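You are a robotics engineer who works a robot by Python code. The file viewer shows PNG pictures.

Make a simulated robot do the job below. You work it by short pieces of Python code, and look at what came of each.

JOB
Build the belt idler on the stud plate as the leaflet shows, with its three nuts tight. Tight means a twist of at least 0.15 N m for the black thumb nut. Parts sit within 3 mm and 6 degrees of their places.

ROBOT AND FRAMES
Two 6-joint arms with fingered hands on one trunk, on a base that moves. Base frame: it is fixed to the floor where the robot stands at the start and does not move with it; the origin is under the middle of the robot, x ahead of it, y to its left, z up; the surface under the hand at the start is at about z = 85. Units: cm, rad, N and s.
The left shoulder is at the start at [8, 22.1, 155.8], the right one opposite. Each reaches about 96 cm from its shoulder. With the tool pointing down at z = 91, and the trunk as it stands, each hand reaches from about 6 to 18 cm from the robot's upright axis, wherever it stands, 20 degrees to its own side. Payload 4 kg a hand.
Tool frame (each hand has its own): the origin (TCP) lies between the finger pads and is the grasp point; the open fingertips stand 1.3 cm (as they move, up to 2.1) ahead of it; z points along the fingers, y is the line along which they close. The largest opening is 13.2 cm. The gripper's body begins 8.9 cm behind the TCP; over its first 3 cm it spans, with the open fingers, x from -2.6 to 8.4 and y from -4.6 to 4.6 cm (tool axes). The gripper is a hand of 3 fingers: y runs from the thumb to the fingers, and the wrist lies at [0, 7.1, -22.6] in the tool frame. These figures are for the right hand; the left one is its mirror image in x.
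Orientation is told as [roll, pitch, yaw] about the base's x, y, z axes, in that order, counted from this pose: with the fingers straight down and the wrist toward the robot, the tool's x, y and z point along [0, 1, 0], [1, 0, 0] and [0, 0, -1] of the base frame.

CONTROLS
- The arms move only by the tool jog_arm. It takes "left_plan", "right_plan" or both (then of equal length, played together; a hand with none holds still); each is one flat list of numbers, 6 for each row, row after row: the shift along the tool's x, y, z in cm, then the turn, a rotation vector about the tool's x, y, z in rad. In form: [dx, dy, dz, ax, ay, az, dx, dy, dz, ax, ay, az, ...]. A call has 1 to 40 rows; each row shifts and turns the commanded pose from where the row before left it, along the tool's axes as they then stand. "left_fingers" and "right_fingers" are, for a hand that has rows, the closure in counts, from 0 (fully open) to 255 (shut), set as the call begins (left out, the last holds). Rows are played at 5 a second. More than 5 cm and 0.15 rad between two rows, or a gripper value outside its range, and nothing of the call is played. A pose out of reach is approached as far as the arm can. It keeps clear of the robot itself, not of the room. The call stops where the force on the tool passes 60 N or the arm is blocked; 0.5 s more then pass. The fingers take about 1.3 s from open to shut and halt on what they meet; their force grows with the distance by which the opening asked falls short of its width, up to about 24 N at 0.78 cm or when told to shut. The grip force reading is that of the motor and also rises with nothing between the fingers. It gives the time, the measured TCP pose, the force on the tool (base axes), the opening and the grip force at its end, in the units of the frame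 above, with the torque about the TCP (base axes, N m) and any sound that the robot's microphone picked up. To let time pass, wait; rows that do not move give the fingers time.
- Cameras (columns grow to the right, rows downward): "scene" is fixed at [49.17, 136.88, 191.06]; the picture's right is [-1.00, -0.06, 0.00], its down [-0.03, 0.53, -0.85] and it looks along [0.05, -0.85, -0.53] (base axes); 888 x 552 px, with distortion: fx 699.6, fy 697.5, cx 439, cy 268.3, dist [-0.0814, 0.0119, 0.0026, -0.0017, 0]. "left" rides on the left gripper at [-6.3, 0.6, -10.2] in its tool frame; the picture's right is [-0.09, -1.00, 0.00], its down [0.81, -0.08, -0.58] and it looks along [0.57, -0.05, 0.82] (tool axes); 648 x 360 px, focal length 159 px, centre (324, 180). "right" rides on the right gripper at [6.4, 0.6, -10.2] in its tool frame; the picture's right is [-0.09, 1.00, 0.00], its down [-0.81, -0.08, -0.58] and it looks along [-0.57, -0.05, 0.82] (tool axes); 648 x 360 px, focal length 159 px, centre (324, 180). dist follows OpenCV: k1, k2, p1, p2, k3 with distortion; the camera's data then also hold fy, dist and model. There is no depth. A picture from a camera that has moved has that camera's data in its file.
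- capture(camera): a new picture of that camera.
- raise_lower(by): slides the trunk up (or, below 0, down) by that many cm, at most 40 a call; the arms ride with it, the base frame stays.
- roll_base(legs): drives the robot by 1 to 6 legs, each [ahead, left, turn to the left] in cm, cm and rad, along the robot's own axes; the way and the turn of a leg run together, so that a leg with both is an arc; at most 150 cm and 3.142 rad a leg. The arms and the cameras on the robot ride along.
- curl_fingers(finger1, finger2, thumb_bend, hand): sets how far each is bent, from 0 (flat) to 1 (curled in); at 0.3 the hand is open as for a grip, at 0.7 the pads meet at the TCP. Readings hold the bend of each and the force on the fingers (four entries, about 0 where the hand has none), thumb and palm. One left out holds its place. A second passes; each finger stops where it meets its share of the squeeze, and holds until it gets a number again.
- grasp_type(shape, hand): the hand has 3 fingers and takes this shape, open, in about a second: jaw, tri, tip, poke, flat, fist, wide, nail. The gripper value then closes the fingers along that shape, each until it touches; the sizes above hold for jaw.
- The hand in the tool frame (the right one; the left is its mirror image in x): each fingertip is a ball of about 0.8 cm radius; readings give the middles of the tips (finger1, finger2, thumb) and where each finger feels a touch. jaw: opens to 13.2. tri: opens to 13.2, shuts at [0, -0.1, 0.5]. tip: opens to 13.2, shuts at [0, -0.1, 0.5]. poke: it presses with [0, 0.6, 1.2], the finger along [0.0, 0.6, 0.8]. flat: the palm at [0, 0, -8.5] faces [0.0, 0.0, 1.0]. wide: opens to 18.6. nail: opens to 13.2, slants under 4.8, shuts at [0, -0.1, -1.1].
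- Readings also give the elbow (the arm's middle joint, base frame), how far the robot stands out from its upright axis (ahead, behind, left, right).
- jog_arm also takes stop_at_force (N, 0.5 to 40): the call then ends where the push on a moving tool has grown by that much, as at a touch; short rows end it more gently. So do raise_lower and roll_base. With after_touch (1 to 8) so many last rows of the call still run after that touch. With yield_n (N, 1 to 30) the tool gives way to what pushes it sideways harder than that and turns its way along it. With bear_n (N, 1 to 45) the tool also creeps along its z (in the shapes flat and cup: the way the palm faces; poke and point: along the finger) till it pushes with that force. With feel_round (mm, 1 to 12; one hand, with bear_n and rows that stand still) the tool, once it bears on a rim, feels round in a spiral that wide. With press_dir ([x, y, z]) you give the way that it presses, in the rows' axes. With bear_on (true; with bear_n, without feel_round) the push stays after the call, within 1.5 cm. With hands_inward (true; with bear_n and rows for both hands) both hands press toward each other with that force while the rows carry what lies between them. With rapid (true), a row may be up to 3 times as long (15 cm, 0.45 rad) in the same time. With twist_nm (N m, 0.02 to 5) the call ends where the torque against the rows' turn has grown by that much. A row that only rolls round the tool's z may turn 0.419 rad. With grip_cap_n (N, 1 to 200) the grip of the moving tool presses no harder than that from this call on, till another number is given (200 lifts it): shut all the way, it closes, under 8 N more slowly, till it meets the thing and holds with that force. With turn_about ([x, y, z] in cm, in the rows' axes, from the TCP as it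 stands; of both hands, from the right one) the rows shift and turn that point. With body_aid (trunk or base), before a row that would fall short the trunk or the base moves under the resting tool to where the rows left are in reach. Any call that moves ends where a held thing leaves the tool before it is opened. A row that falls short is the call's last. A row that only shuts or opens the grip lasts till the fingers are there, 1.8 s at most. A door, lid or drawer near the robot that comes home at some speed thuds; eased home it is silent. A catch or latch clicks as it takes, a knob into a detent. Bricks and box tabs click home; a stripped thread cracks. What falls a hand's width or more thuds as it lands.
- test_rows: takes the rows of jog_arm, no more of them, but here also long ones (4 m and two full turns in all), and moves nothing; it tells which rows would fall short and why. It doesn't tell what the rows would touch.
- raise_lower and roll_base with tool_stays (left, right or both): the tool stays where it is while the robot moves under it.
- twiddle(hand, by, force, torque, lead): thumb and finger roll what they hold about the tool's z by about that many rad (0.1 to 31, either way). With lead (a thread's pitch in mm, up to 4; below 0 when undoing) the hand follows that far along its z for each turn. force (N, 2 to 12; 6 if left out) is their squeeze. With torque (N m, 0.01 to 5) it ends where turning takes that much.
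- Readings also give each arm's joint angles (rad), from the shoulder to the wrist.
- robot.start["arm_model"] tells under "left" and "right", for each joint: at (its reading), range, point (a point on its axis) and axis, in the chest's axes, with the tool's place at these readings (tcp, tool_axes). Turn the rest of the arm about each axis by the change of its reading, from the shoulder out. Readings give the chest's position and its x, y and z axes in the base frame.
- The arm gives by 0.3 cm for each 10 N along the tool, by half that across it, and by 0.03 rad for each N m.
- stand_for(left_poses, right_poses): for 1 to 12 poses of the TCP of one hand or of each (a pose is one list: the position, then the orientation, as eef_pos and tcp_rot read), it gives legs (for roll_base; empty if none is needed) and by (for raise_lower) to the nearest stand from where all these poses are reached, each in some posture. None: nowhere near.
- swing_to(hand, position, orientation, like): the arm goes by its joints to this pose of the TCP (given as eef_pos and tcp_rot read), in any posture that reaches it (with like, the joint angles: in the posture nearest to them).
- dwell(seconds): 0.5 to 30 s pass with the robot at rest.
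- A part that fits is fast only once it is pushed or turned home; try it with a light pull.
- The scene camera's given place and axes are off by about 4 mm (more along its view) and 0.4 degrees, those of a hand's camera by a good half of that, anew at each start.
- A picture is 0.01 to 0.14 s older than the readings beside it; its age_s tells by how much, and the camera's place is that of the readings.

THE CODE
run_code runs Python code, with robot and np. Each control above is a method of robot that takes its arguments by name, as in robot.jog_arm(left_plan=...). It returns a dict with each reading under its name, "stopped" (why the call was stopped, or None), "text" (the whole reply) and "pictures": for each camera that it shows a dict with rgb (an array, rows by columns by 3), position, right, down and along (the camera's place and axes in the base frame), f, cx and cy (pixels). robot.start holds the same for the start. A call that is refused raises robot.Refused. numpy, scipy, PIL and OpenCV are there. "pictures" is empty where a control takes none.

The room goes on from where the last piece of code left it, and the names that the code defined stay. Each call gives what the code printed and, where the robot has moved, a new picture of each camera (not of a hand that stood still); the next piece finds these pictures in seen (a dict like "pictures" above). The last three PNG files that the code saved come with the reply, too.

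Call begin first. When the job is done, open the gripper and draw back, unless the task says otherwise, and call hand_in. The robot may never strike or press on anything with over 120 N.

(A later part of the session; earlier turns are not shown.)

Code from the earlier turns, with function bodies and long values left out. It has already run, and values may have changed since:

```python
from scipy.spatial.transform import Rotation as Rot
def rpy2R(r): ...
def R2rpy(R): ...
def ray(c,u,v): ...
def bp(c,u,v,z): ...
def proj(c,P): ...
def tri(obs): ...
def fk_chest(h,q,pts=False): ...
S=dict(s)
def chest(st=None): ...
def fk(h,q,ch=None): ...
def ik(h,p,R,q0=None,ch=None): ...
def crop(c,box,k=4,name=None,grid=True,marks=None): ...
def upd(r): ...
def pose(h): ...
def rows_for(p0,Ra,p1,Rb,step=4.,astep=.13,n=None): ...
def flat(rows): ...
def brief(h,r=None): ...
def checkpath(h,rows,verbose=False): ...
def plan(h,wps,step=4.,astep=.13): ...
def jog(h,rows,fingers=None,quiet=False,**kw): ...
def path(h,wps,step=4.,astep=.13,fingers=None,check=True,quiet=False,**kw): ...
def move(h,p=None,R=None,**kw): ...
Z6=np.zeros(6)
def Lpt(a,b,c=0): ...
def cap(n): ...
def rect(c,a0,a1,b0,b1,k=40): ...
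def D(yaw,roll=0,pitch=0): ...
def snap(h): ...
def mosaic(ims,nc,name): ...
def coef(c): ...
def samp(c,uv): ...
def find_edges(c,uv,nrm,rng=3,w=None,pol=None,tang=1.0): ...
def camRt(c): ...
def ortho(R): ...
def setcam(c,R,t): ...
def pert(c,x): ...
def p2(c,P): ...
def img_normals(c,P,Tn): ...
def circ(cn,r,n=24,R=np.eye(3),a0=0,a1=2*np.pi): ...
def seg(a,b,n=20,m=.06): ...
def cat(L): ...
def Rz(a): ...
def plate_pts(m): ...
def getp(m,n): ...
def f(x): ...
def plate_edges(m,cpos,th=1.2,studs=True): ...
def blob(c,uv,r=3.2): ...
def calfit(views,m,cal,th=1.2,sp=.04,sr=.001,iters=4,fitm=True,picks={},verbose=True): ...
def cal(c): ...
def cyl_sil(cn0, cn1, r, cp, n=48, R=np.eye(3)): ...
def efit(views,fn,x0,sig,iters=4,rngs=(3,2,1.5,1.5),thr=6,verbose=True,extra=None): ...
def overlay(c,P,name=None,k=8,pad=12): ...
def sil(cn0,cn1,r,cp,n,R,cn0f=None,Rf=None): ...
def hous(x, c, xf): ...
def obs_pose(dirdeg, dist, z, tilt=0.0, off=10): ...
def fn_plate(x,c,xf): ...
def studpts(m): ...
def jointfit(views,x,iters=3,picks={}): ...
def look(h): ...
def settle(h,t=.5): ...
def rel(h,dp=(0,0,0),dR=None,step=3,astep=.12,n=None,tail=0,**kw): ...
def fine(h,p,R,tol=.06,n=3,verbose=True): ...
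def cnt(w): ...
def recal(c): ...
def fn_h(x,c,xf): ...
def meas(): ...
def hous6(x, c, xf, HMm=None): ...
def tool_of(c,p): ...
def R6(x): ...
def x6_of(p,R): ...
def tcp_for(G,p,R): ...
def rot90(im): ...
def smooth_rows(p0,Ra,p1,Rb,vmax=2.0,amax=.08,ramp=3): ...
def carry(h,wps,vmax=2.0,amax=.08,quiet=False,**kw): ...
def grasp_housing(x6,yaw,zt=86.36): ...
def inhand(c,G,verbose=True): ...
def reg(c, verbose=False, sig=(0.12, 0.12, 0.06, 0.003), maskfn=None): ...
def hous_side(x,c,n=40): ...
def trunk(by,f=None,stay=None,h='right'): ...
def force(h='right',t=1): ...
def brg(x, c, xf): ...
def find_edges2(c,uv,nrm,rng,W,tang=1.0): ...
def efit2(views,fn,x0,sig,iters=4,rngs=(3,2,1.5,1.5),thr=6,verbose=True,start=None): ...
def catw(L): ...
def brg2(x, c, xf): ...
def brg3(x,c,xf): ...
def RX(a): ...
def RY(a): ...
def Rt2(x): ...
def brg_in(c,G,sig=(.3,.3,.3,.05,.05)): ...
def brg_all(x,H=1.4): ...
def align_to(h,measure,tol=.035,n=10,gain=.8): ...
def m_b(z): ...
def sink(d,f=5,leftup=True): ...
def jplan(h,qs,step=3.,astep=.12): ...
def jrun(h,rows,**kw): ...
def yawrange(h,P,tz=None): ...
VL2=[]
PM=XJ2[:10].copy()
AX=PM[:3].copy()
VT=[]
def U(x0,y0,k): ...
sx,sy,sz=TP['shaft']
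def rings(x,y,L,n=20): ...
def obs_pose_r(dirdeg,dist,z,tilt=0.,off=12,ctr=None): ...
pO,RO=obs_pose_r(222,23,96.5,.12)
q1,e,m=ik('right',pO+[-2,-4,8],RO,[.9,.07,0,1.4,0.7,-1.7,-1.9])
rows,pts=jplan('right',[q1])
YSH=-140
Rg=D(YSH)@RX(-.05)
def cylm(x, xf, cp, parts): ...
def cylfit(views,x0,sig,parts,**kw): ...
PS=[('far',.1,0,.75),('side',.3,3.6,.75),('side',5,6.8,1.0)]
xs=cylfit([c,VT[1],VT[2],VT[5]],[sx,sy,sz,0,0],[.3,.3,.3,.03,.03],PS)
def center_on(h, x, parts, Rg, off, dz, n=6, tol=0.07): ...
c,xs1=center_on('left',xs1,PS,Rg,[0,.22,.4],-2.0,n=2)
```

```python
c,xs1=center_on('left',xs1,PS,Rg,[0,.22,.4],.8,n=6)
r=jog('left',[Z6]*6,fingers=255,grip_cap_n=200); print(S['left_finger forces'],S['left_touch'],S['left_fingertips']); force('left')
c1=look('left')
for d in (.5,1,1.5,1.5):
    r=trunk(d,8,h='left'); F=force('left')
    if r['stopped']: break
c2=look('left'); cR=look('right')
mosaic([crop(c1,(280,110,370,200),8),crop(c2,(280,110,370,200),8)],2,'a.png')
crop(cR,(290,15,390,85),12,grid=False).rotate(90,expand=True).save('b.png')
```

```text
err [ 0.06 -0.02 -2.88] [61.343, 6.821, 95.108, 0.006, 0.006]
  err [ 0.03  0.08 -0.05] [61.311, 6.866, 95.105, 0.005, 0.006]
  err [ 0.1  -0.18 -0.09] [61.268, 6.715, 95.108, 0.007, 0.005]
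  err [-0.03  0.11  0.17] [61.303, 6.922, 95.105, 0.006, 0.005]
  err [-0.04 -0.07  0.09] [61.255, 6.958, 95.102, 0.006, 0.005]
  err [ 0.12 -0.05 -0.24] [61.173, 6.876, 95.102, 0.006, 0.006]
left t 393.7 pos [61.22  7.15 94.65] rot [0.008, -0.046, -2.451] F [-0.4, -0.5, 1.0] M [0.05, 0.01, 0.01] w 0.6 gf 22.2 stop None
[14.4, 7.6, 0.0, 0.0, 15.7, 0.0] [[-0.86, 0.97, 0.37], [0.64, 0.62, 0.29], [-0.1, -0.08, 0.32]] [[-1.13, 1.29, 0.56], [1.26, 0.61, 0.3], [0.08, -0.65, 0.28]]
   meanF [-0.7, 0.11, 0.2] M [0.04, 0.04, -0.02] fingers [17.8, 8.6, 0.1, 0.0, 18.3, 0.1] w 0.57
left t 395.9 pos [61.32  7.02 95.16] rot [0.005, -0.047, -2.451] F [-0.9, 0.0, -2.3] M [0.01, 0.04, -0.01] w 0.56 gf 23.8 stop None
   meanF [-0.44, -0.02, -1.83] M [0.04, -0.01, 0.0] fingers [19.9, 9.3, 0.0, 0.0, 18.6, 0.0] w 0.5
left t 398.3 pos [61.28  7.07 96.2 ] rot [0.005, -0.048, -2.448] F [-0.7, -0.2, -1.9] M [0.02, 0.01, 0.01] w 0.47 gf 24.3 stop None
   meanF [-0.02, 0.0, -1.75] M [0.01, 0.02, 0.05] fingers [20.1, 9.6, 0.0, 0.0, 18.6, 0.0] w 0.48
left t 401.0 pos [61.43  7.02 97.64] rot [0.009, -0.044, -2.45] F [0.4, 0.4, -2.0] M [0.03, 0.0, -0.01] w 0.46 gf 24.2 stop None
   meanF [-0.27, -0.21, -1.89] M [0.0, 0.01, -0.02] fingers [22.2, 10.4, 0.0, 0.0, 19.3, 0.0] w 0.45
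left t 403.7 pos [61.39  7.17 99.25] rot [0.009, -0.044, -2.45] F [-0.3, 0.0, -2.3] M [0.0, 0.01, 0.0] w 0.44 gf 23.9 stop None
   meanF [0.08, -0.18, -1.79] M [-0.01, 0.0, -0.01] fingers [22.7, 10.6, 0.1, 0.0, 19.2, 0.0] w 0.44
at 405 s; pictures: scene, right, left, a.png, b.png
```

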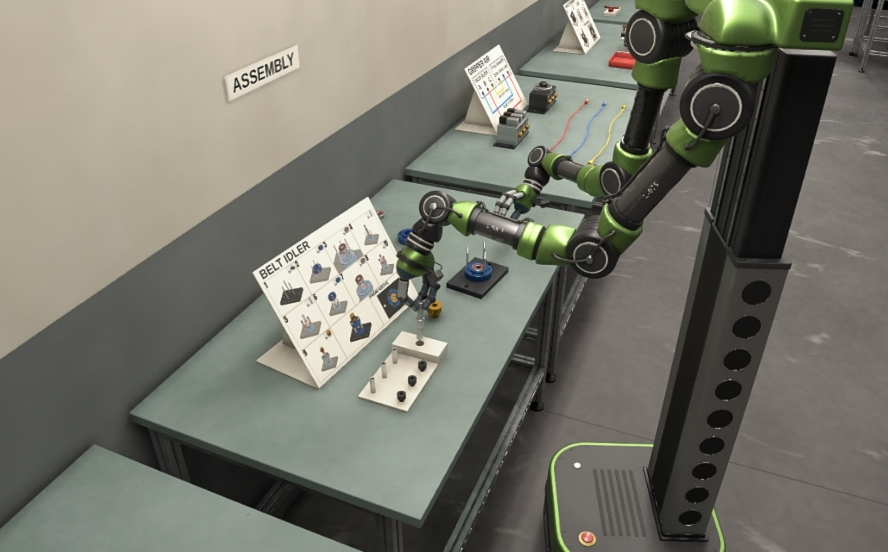

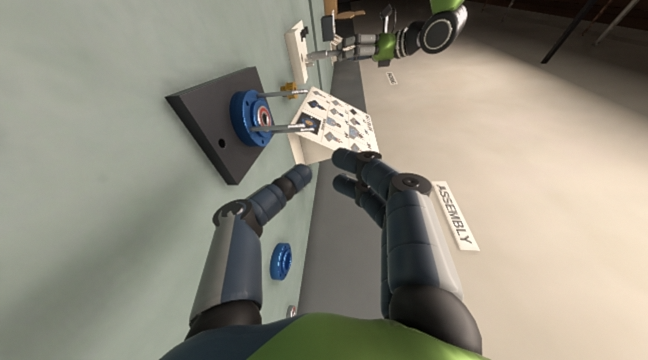

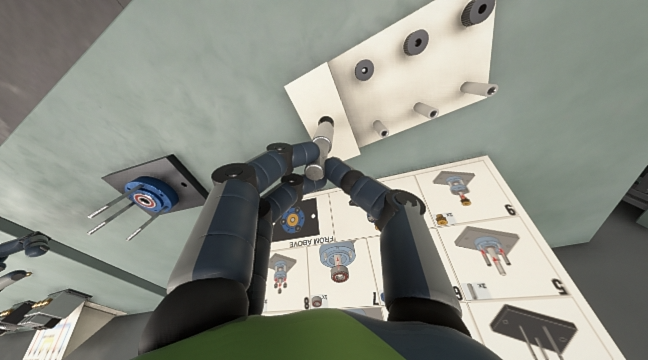

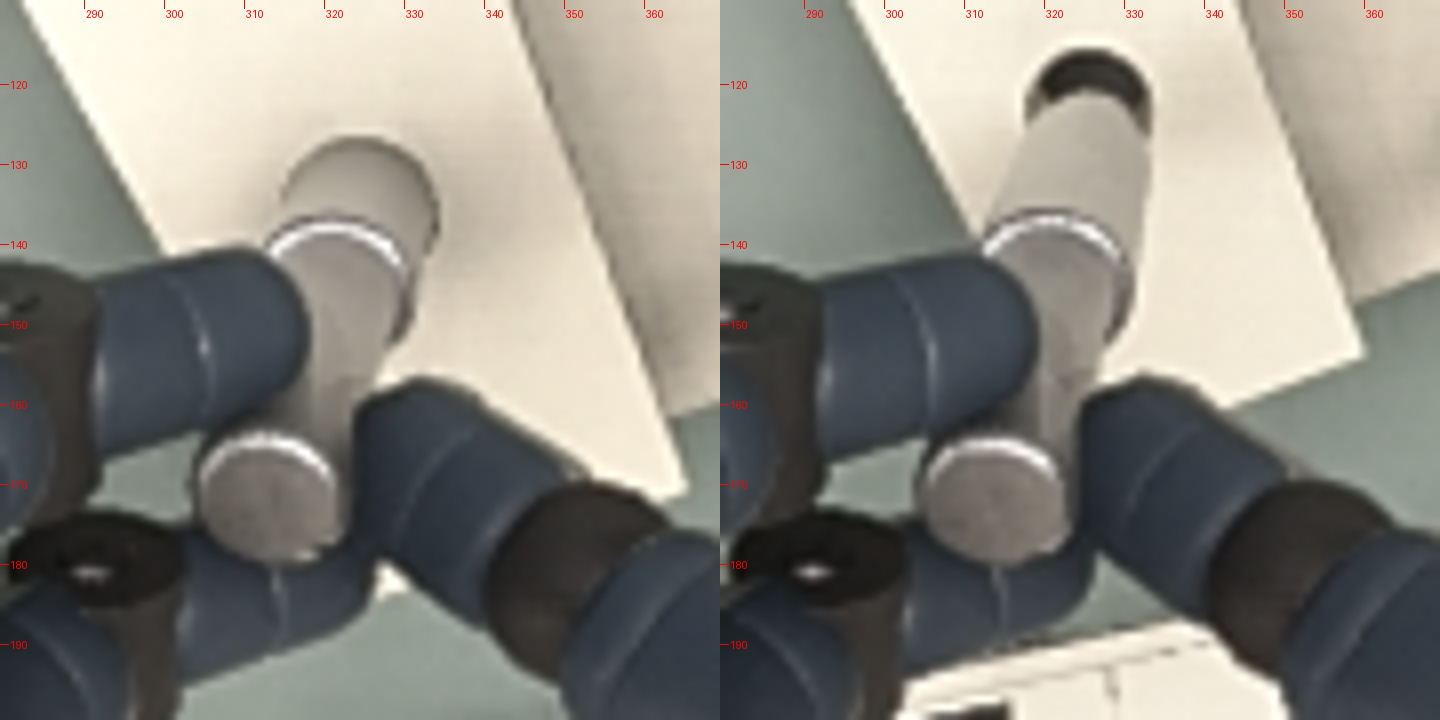

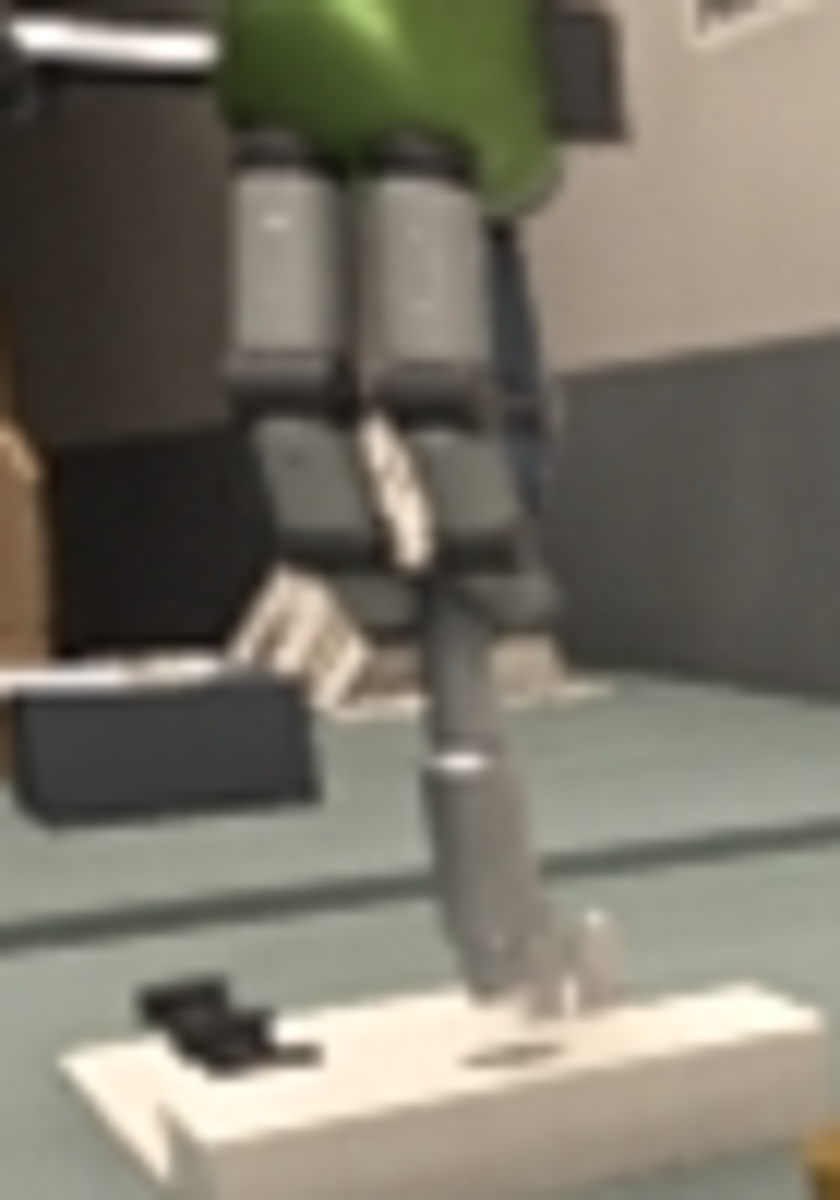

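```python
for d in (-1.5,-1,-1,-.6,-.3,-.15):
    r=trunk(d,6,h='left'); F=force('left')
    if r['stopped'] or F[2]>1: break
c=look('left'); print(c['tp'])
```

```text
left t 406.5 pos [61.27  7.08 97.73] rot [0.009, -0.044, -2.45] F [0.6, -0.4, -2.8] M [-0.05, -0.02, -0.04] w 0.37 gf 24.8 stop None
   meanF [0.06, -0.27, -1.76] M [-0.01, -0.02, 0.01] fingers [23.0, 10.9, 0.1, 0.0, 18.7, 0.0] w 0.35
left t 408.8 pos [61.4   7.04 96.74] rot [0.009, -0.044, -2.448] F [0.1, 0.3, -2.5] M [0.05, -0.05, -0.01] w 0.35 gf 24.0 stop None
   meanF [0.21, 0.34, -2.06] M [0.02, 0.01, -0.03] fingers [23.1, 10.9, 0.0, 0.0, 18.6, 0.0] w 0.35
left t 411.2 pos [61.41  6.99 96.13] rot [0.005, -0.049, -2.451] F [-0.3, -0.6, 0.6] M [0.01, 0.0, 0.01] w 0.47 gf 23.8 stop the force on the tool changed by as much as was asked; the commanded pose is now the measured one
    stopped: the force on the tool changed by as much as was asked; the commanded pose is now the measured one
   meanF [0.05, 0.14, -0.18] M [-0.03, 0.01, 0.0] fingers [23.6, 11.1, 0.1, 0.0, 19.1, 0.0] w 0.47
[61.37  7.   96.29]
at 412 s; pictures: scene, right, left
```

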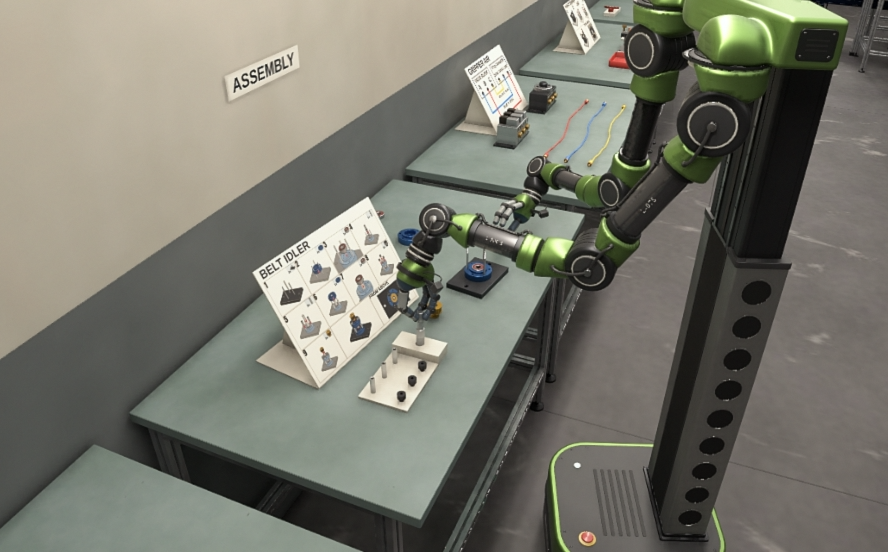

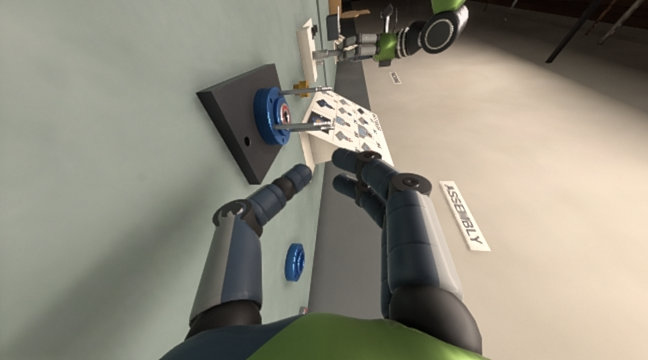

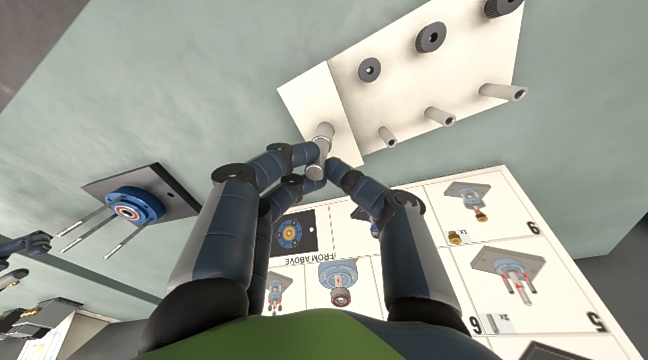

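```python
PS2=[('far',.1,0,.75),('side',2.4,4,.75),('side',5,7.5,1.0),('near',4.6,0,1.0)]
x0=np.r_[c['tp']+c['tR']@[-.3,.65,-.4],0,0]
n0=x0[:3]-[61.25,6.9,87.9]; n0/=np.linalg.norm(n0); x0[3:]=[-n0[1],n0[0]]
xs=cylfit([c],x0,[.3,.3,.05,.05,.05],PS2); print(xs[:3]-Rt2(xs)[:,2]*8.6)
crop(c,(285,105,360,195),11,'a.png',marks=p2(c,np.vstack([cylm(xs,xs,c['position'],PS2)[0],circ([61.27,6.9,87.93],1.05)[0]])))
cR=look('right'); crop(cR,(290,15,390,85),12,grid=False).rotate(90,expand=True).save('b.png')
```

```text
fit [60.727, 6.896, 96.711, -0.065, -0.095] 
 sd [0.029, 0.035, 0.048, 0.006, 0.005] n 49 / 66 cost 28.2
[61.54  6.34 88.17]
at 412 s; pictures: a.png, b.png
```

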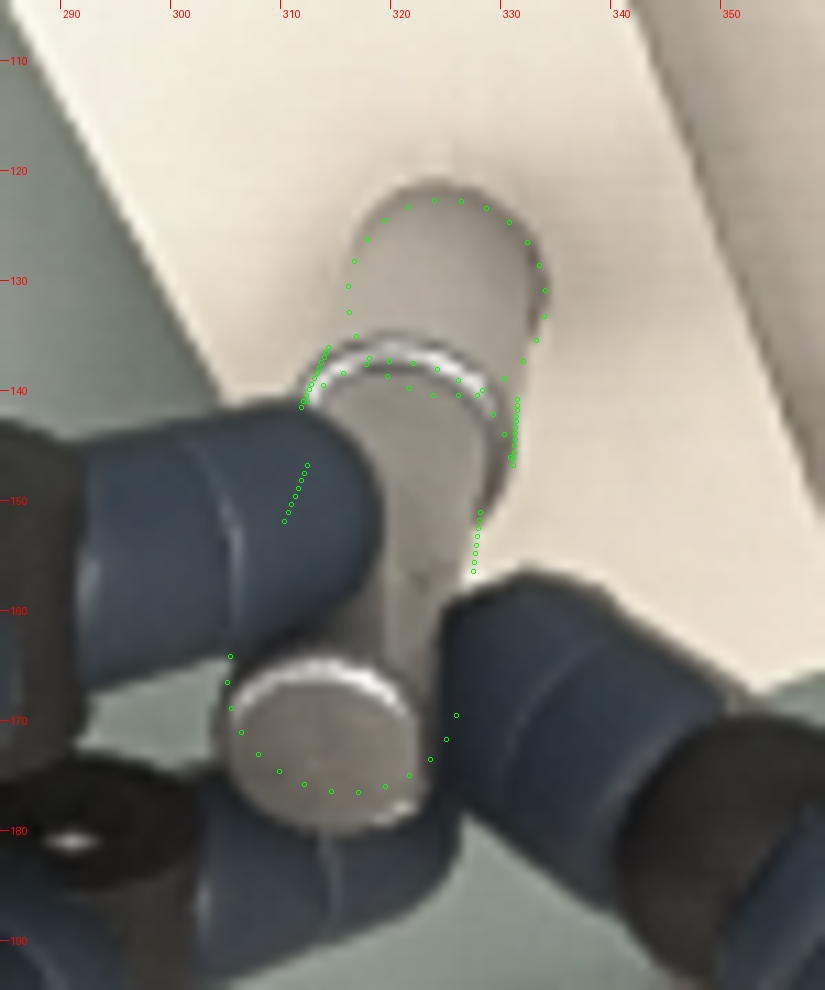

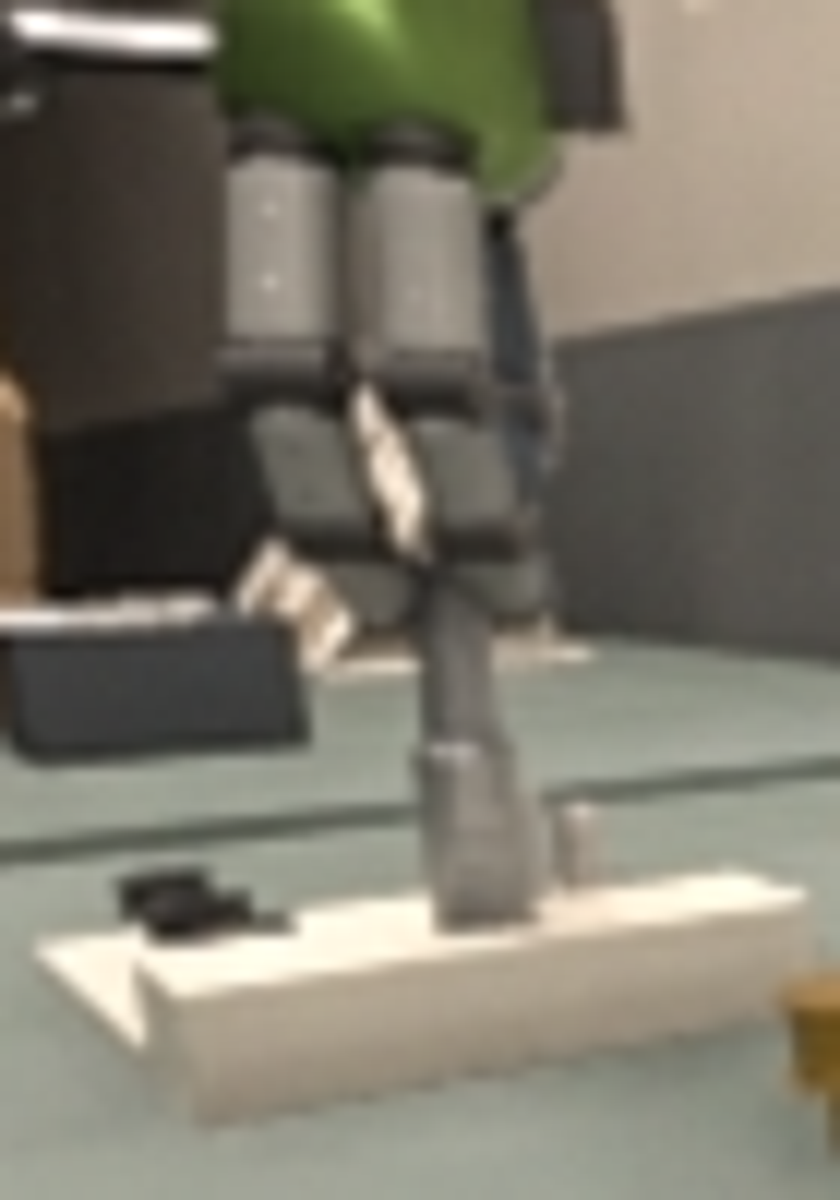

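```python
top=bp(c,313.5,172.2,96.65); sh=bp(c,320.5,145.5,92.05); ft=bp(c,325,130,87.95); print(top,sh,ft,tool_of(c,top))
n=top-ft; n/=np.linalg.norm(n); rv=np.cross(n,[0,0,1]); print(rv)
dR=Rot.from_rotvec(rv).as_matrix()
hole=np.array([61.25,6.95,87.95])
pnew=hole+dR@(c['tp']-ft)+[0,0,.1]
rel('left',pnew-c['tp'],dR,n=4,stop_at_force=6); force('left')
for d in (-.3,-.5,-.5,-.25,-.15):
    r=trunk(d,6,h='left'); F=force('left')
    if r['stopped'] or F[2]>0: break
c=look('left'); print(c['tp']); crop(c,(285,105,360,195),9,'a.png')
```

```text
[60.91  6.49 96.65] [61.01  6.73 92.05] [61.1   7.05 87.95] [ 0.1   0.7  -0.32]
[-0.06  0.02  0.  ]
left t 413.4 pos [61.68  7.4  96.36] rot [0.044, -0.106, -2.451] F [0.0, 0.6, -1.3] M [0.0, 0.0, -0.03] w 0.41 gf 24.2 stop None
   meanF [0.14, 0.06, -1.86] M [-0.01, 0.02, 0.01] fingers [22.8, 11.0, 0.0, 0.0, 18.2, 0.1] w 0.41
left t 415.2 pos [61.56  7.4  96.19] rot [0.044, -0.106, -2.451] F [0.5, -0.4, 0.7] M [-0.01, 0.01, 0.01] w 0.41 gf 24.7 stop None
   meanF [0.16, 0.11, 1.44] M [0.01, 0.0, 0.0] fingers [23.0, 11.4, 0.0, 0.1, 18.6, 0.1] w 0.41
[61.54  7.41 96.27]
at 416 s; pictures: scene, right, left, a.png
```

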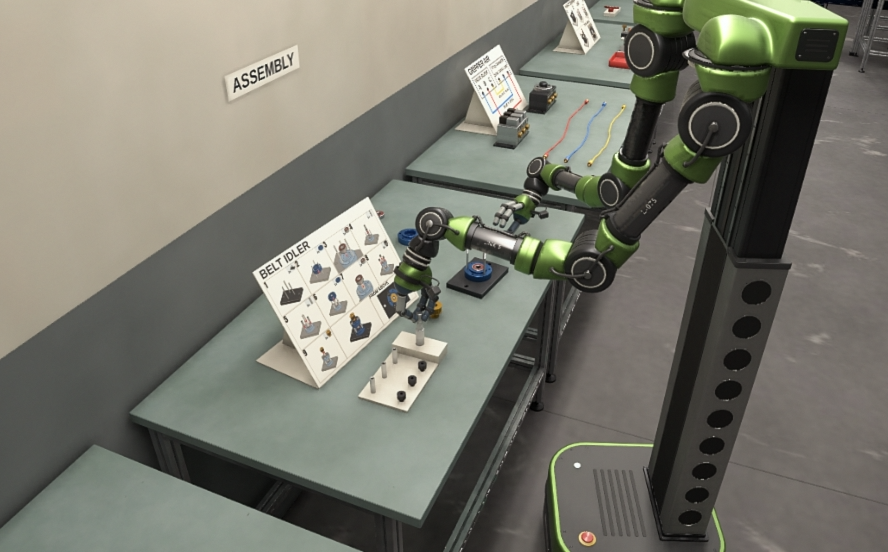

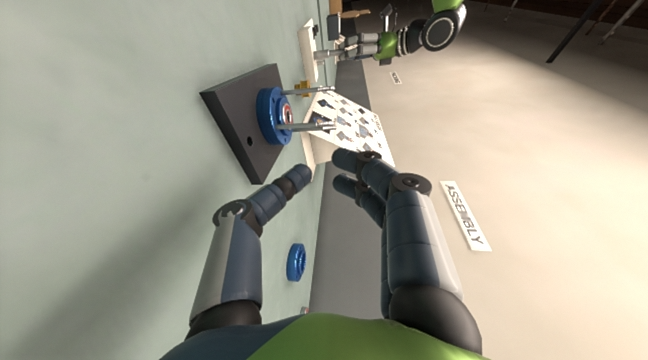

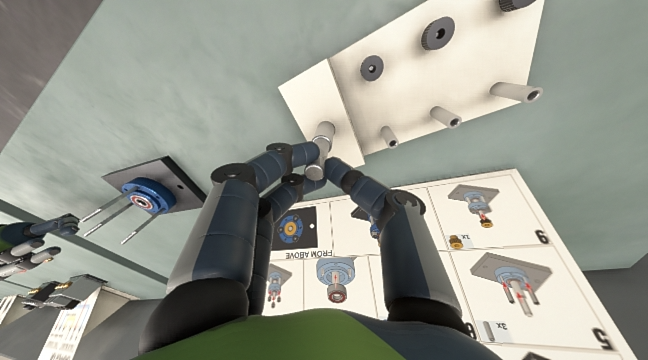

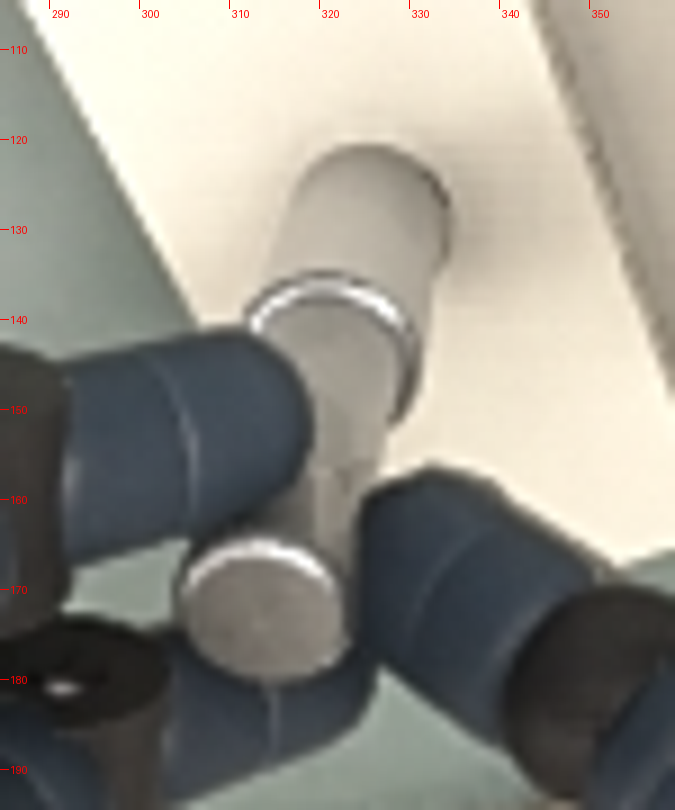

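```python
Rsh=look('left')['tR']
rel('left',(0,0,4.3),step=.6); 
for i in range(3):
    force('left',3); print(S['left_fingertips'],S['left_touch'])
c=look('left'); c3=c
mosaic([crop(c2,(280,110,370,200),7),crop(c,(280,110,370,200),7)],2,'a.png')
```

```text
left t 418.3 pos [ 61.48   7.38 100.29] rot [0.044, -0.106, -2.451] F [0.1, 0.1, -1.2] M [0.04, -0.01, 0.0] w 0.41 gf 24.0 stop None
   meanF [0.08, -0.12, -2.04] M [0.0, -0.02, -0.01] fingers [22.2, 11.2, 0.1, 0.1, 18.1, 0.0] w 0.41
[[-1.2, 1.24, 0.44], [1.15, 0.42, 0.39], [-0.03, -0.68, 0.25]] [[-0.79, 0.97, 0.35], [0.75, 0.61, 0.21], [-0.11, -0.09, 0.31]]
   meanF [0.09, -0.12, -1.88] M [0.01, 0.0, 0.02] fingers [22.0, 11.1, 0.1, 0.1, 18.2, 0.1] w 0.42
[[-1.2, 1.24, 0.44], [1.15, 0.42, 0.39], [-0.03, -0.68, 0.25]] [[-0.78, 0.9, 0.43], [0.7, 0.58, 0.19], [-0.04, -0.08, 0.26]]
   meanF [0.09, 0.06, -1.89] M [0.03, -0.02, -0.01] fingers [22.0, 11.1, 0.0, 0.0, 18.2, 0.1] w 0.42
[[-1.2, 1.24, 0.44], [1.15, 0.42, 0.39], [-0.03, -0.68, 0.25]] [[-0.69, 0.87, 0.41], [0.68, 0.58, 0.23], [-0.13, -0.12, 0.33]]
at 427 s; pictures: scene, left, a.png
```

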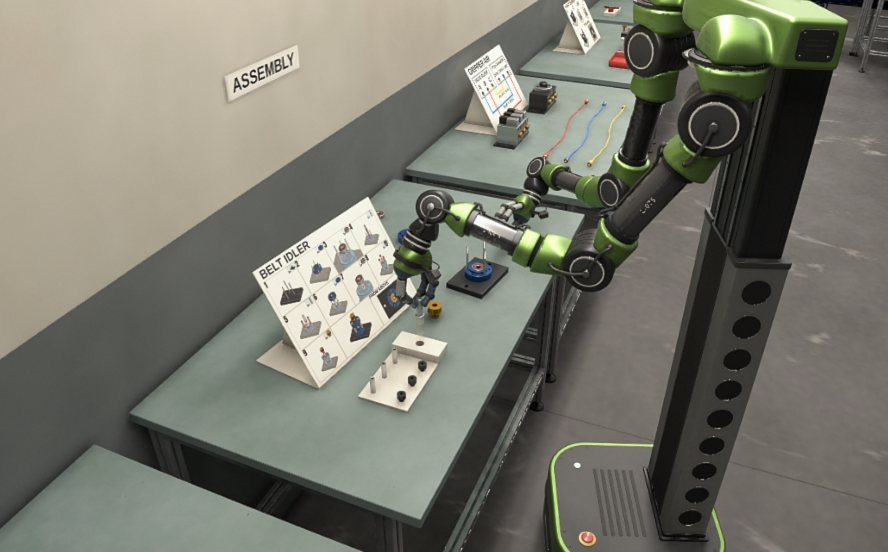

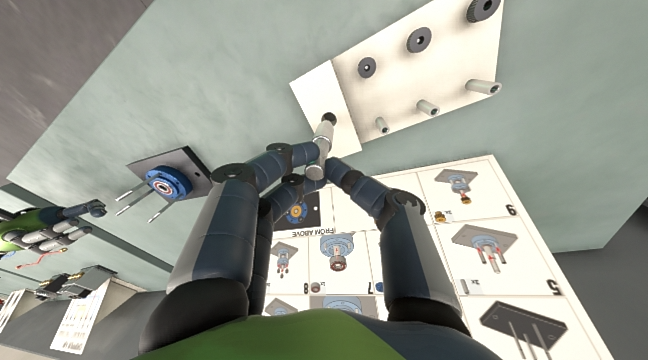

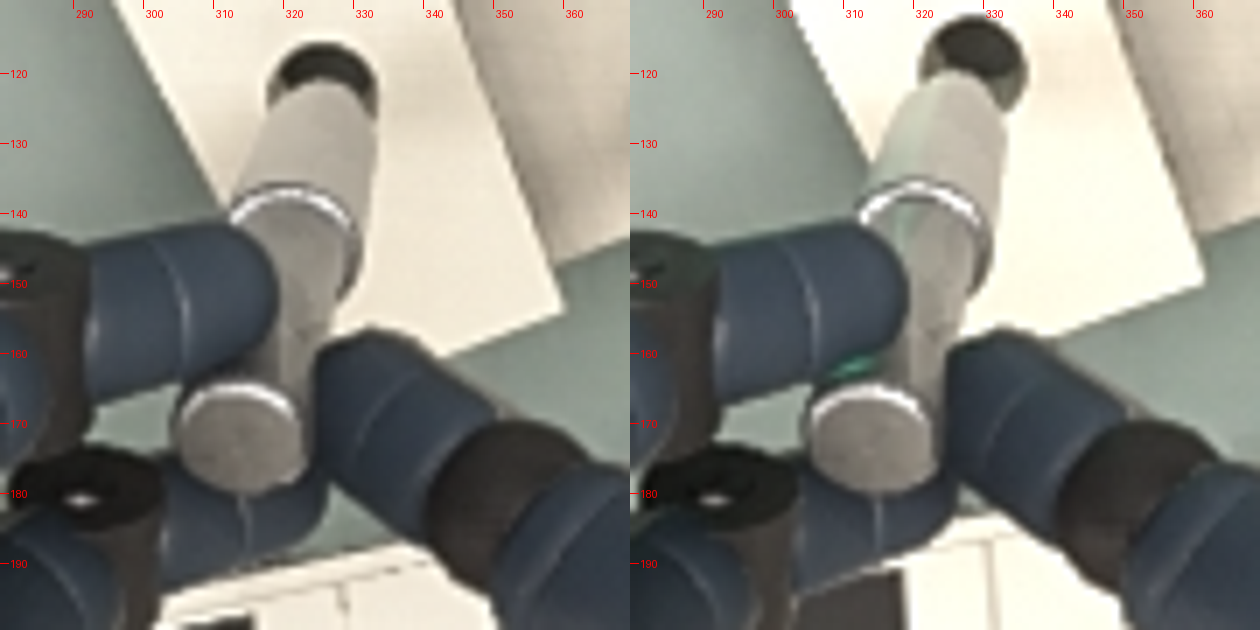

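```python
c=look('left'); Rsh2=Rz(np.radians(-22))@c['tR']
offs=np.array([.1,.7,-.32])
def tcp_top(top,R): return np.array(top)-R@offs
u=np.array([np.cos(np.radians(61.6)),np.sin(np.radians(61.6)),0])
carry('left',[(tcp_top([*(AX+7*u)[:2],100.9],Rsh2),Rsh2)],vmax=1.2)
c=settle('left'); cR=reg(look('right'),True); print(S['left_finger forces'])
def rotR(im): return im.rotate(90,expand=True)
rotR(crop(cR,(260,70,390,150),10,grid=False,marks=p2(cR,studpts(PM)))).save('a.png')
```

```text
left t 433.3 pos [ 51.5  -19.56 100.32] rot [0.043, -0.105, -2.837] F [0.2, -0.2, -2.1] M [0.0, -0.01, 0.02] w 0.42 gf 23.7 stop None
fit [47.496, -26.042, 86.416, -2.065] 
 sd [0.016, 0.017, 0.017, 0.001] n 75 / 78 cost 15.7
[21.8, 11.4, 0.0, 0.1, 17.9, 0.1]
at 434 s; pictures: scene, left, a.png
```

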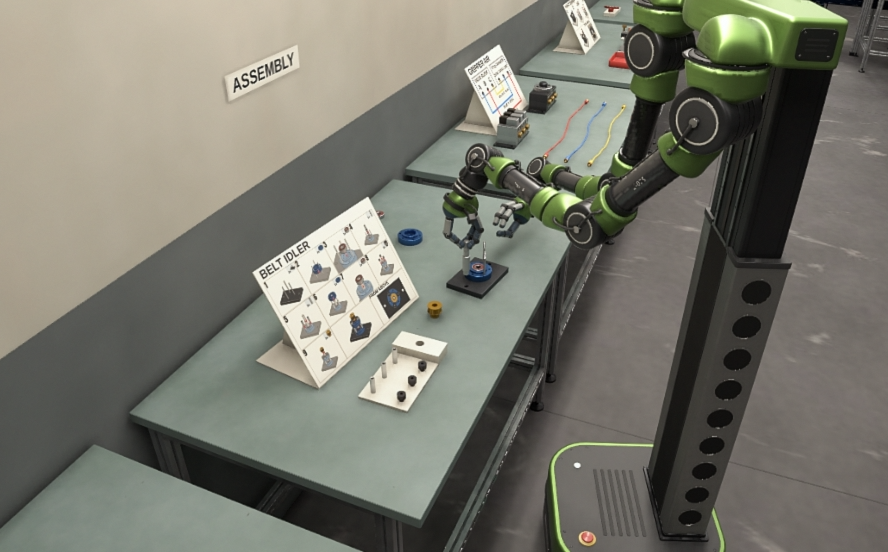

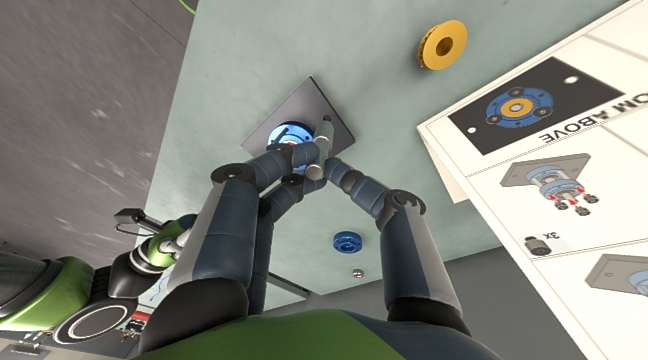

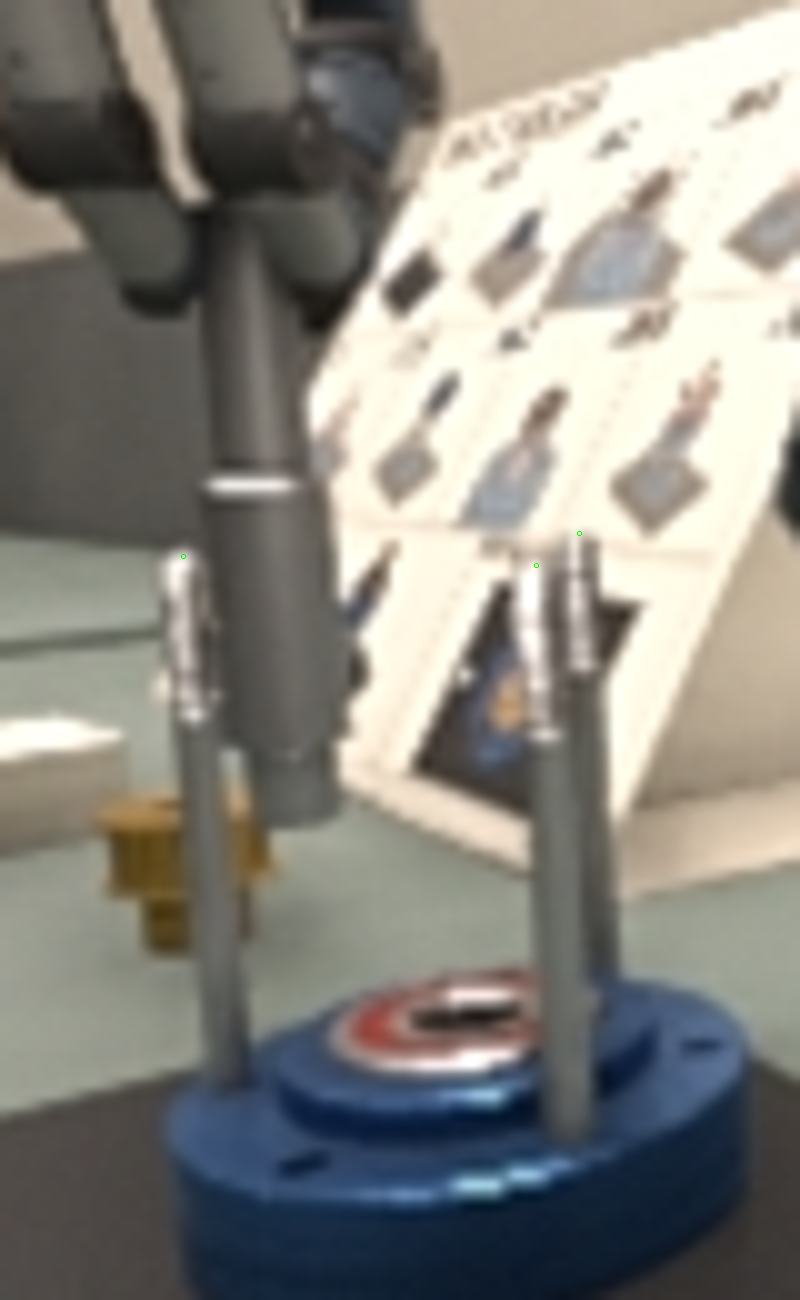

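```python
carry('left',[(tcp_top([*AX[:2],100.9],Rsh2),Rsh2)],vmax=.8,stop_at_force=5)
c=reg(settle('left'),True); cR=reg(look('right'),True)
def shaft_model(x,cv,xf):
    if cv['hand']=='left': parts=[('far',.12,0,.75),('side',5.2,8.6,1.0),('near',x[5],0,1.0)]
    else: parts=[('side',2.2,4.2,.75),('side',5,8.6,1.0),('side',9.2,9.9,.75),('near',x[6],0,.72)]
    return cylm(x,xf,cv['position'],parts)
x0=np.r_[c['tp']+c['tR']@offs,0,0,9.0,10.1]
xs=efit([c,cR],shaft_model,x0,[.3,.3,.15,.04,.04,.2,.3],iters=5)
print('foot',xs[:3]-Rt2(xs)[:,2]*xs[6]-AX)
rotR(crop(cR,(270,80,380,140),11,grid=False,marks=p2(cR,np.vstack([studpts(PM),shaft_model(xs,cR,xs)[0]])))).save('a.png')
crop(c,(280,95,365,195),11,'b.png',marks=p2(c,np.vstack([shaft_model(xs,c,xs)[0],circ([*AX[:2],89.15],1.5)[0]])))
```

```text
left t 437.3 pos [ 48.35 -25.7  100.6 ] rot [0.042, -0.104, -2.836] F [-0.2, 0.0, -2.1] M [-0.01, 0.0, 0.01] w 0.42 gf 23.6 stop None
fit [47.525, -25.958, 86.493, -2.064] 
 sd [0.008, 0.006, 0.022, 0.001] n 85 / 86 cost 17.9
fit [47.495, -26.043, 86.42, -2.065] 
 sd [0.015, 0.017, 0.017, 0.001] n 77 / 80 cost 16.9
fit [47.785, -25.913, 101.237, -0.01, 0.004, 9.14, 10.229] 
 sd [0.012, 0.025, 0.031, 0.004, 0.002, 0.081, 0.035] n 123 / 136 cost 43.7
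foot [0.15 0.03 4.47]
at 438 s; pictures: scene, left, a.png, b.png
```

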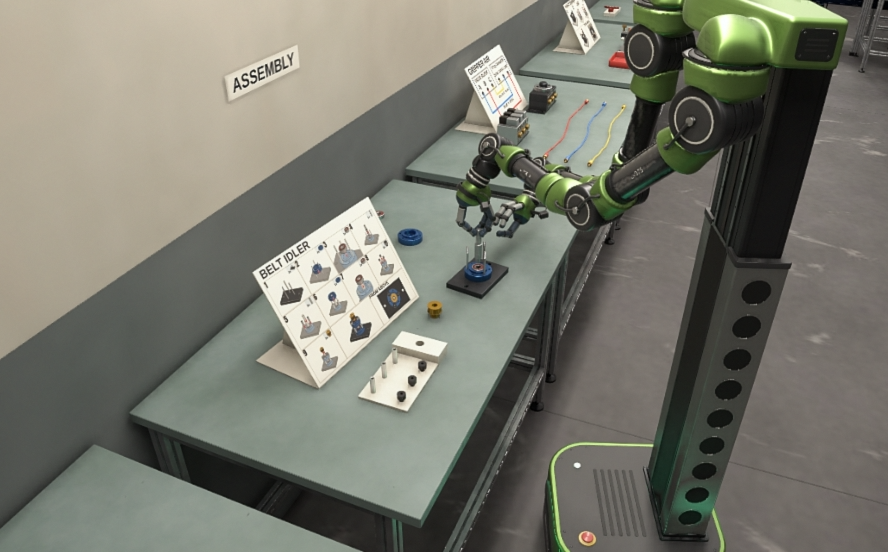

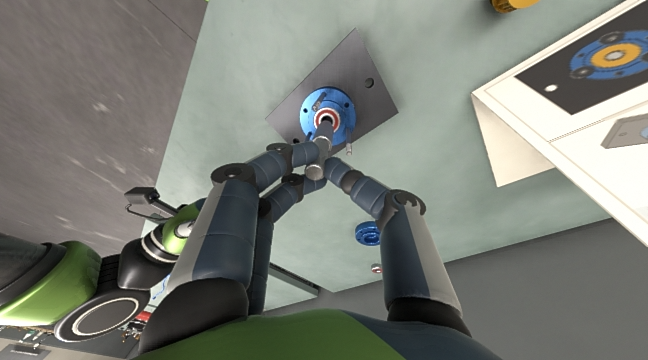

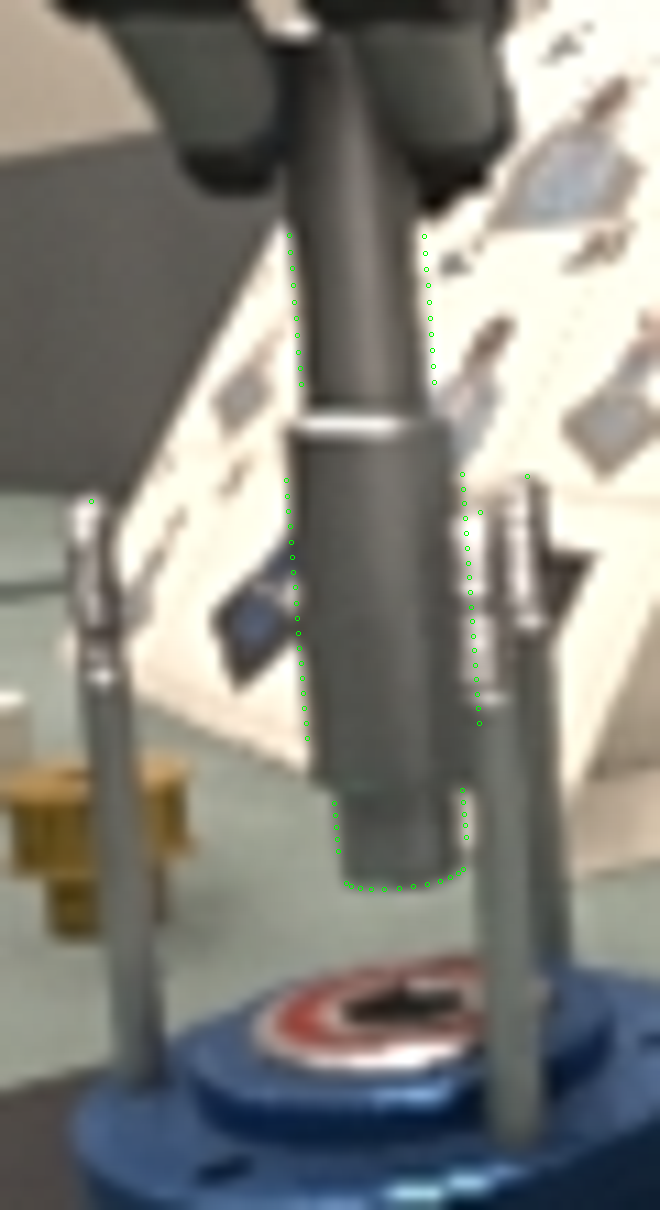

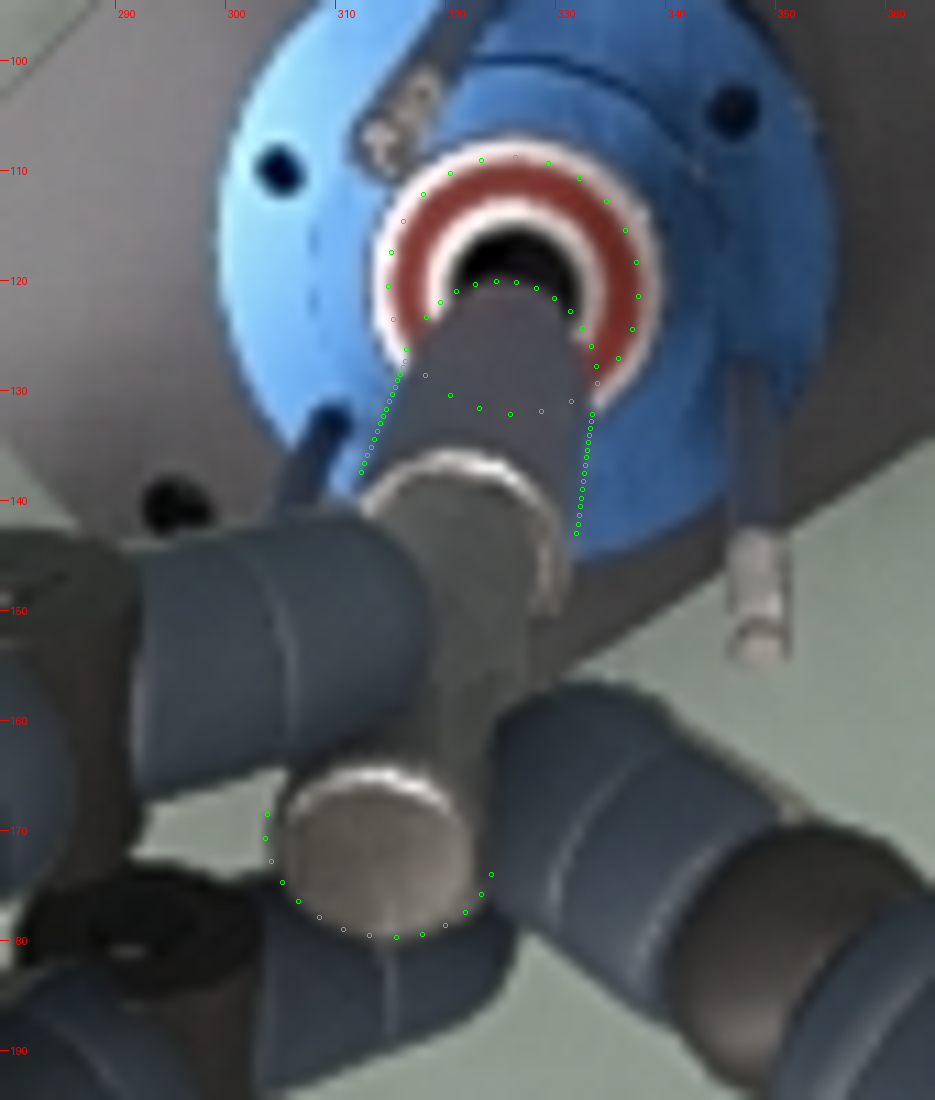

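```python
vs=[reg(cal(v)|{'tp':v['tp'],'tR':v['tR']}) for v in VL2]
xbr=efit2(vs,brg2,[AX[0],AX[1],89.15,1.5,1.06],[.3,.3,.3,.1,.1]); print(xbr[:3]-AX)
GS=(tool_of(c,xs[:3]-Rt2(xs)[:,2]*xs[6]),c['tR'].T@Rt2(xs)[:,2]); print(GS)
def upright(c,n):
    n=c['tR']@n; return Rot.from_rotvec(np.cross(n,[0,0,1])).as_matrix()
def m_foot(h,G,tgt,Rfix=None):
    def m():
        c=reg(settle(h)); dR=upright(c,G[1]) if Rfix is None else Rfix@c['tR'].T
        if np.linalg.norm(Rot.from_matrix(dR).as_rotvec())<=.006: dR=np.eye(3)
        return np.array(tgt)-(c['tp']+dR@c['tR']@G[0]),dR,c
    return m
c=align_to('left',m_foot('left',GS,[xbr[0],xbr[1],xbr[2]+.45]),n=12)
cR=reg(look('right'))
x0=np.r_[c['tp']+c['tR']@(GS[0]+GS[1]*xs[6]),0,0,xs[5],xs[6]]
xs2=efit([c,cR],shaft_model,x0,[.3,.3,.15,.04,.04,.02,.02],iters=4); print('foot',xs2[:3]-Rt2(xs2)[:,2]*xs2[6]-xbr[:3])
rotR(crop(cR,(270,80,340,140),14,grid=False,marks=p2(cR,np.vstack([circ(xbr[:3],.75)[0],shaft_model(xs2,cR,xs2)[0]])))).save('a.png')
```

```text
fit [47.628, -26.034, 89.266, 1.506, 1.059] 
 sd [0.003, 0.006, 0.02, 0.004, 0.003] n 411 / 448 cost 77.9
[0.03 0.02 2.73]
(array([-0.37, -0.32,  9.67]), array([ 0.03,  0.1 , -0.99]))
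  err [-0.15 -0.12 -1.29] [0.01, -0.004, 0.0]
  err [ 0.05  0.19 -0.06] [0.0, 0.0, 0.0]
  err [ 0.02 -0.05 -0.07] [0.0, 0.0, 0.0]
  err [ 0.02  0.   -0.04] [0.0, 0.0, 0.0]
fit [47.582, -26.049, 99.931, -0.0, -0.003, 9.142, 10.236] 
 sd [0.012, 0.019, 0.022, 0.003, 0.002, 0.02, 0.018] n 120 / 136 cost 47.8
foot [-0.02 -0.02  0.43]
at 442 s; pictures: scene, left, a.png
```

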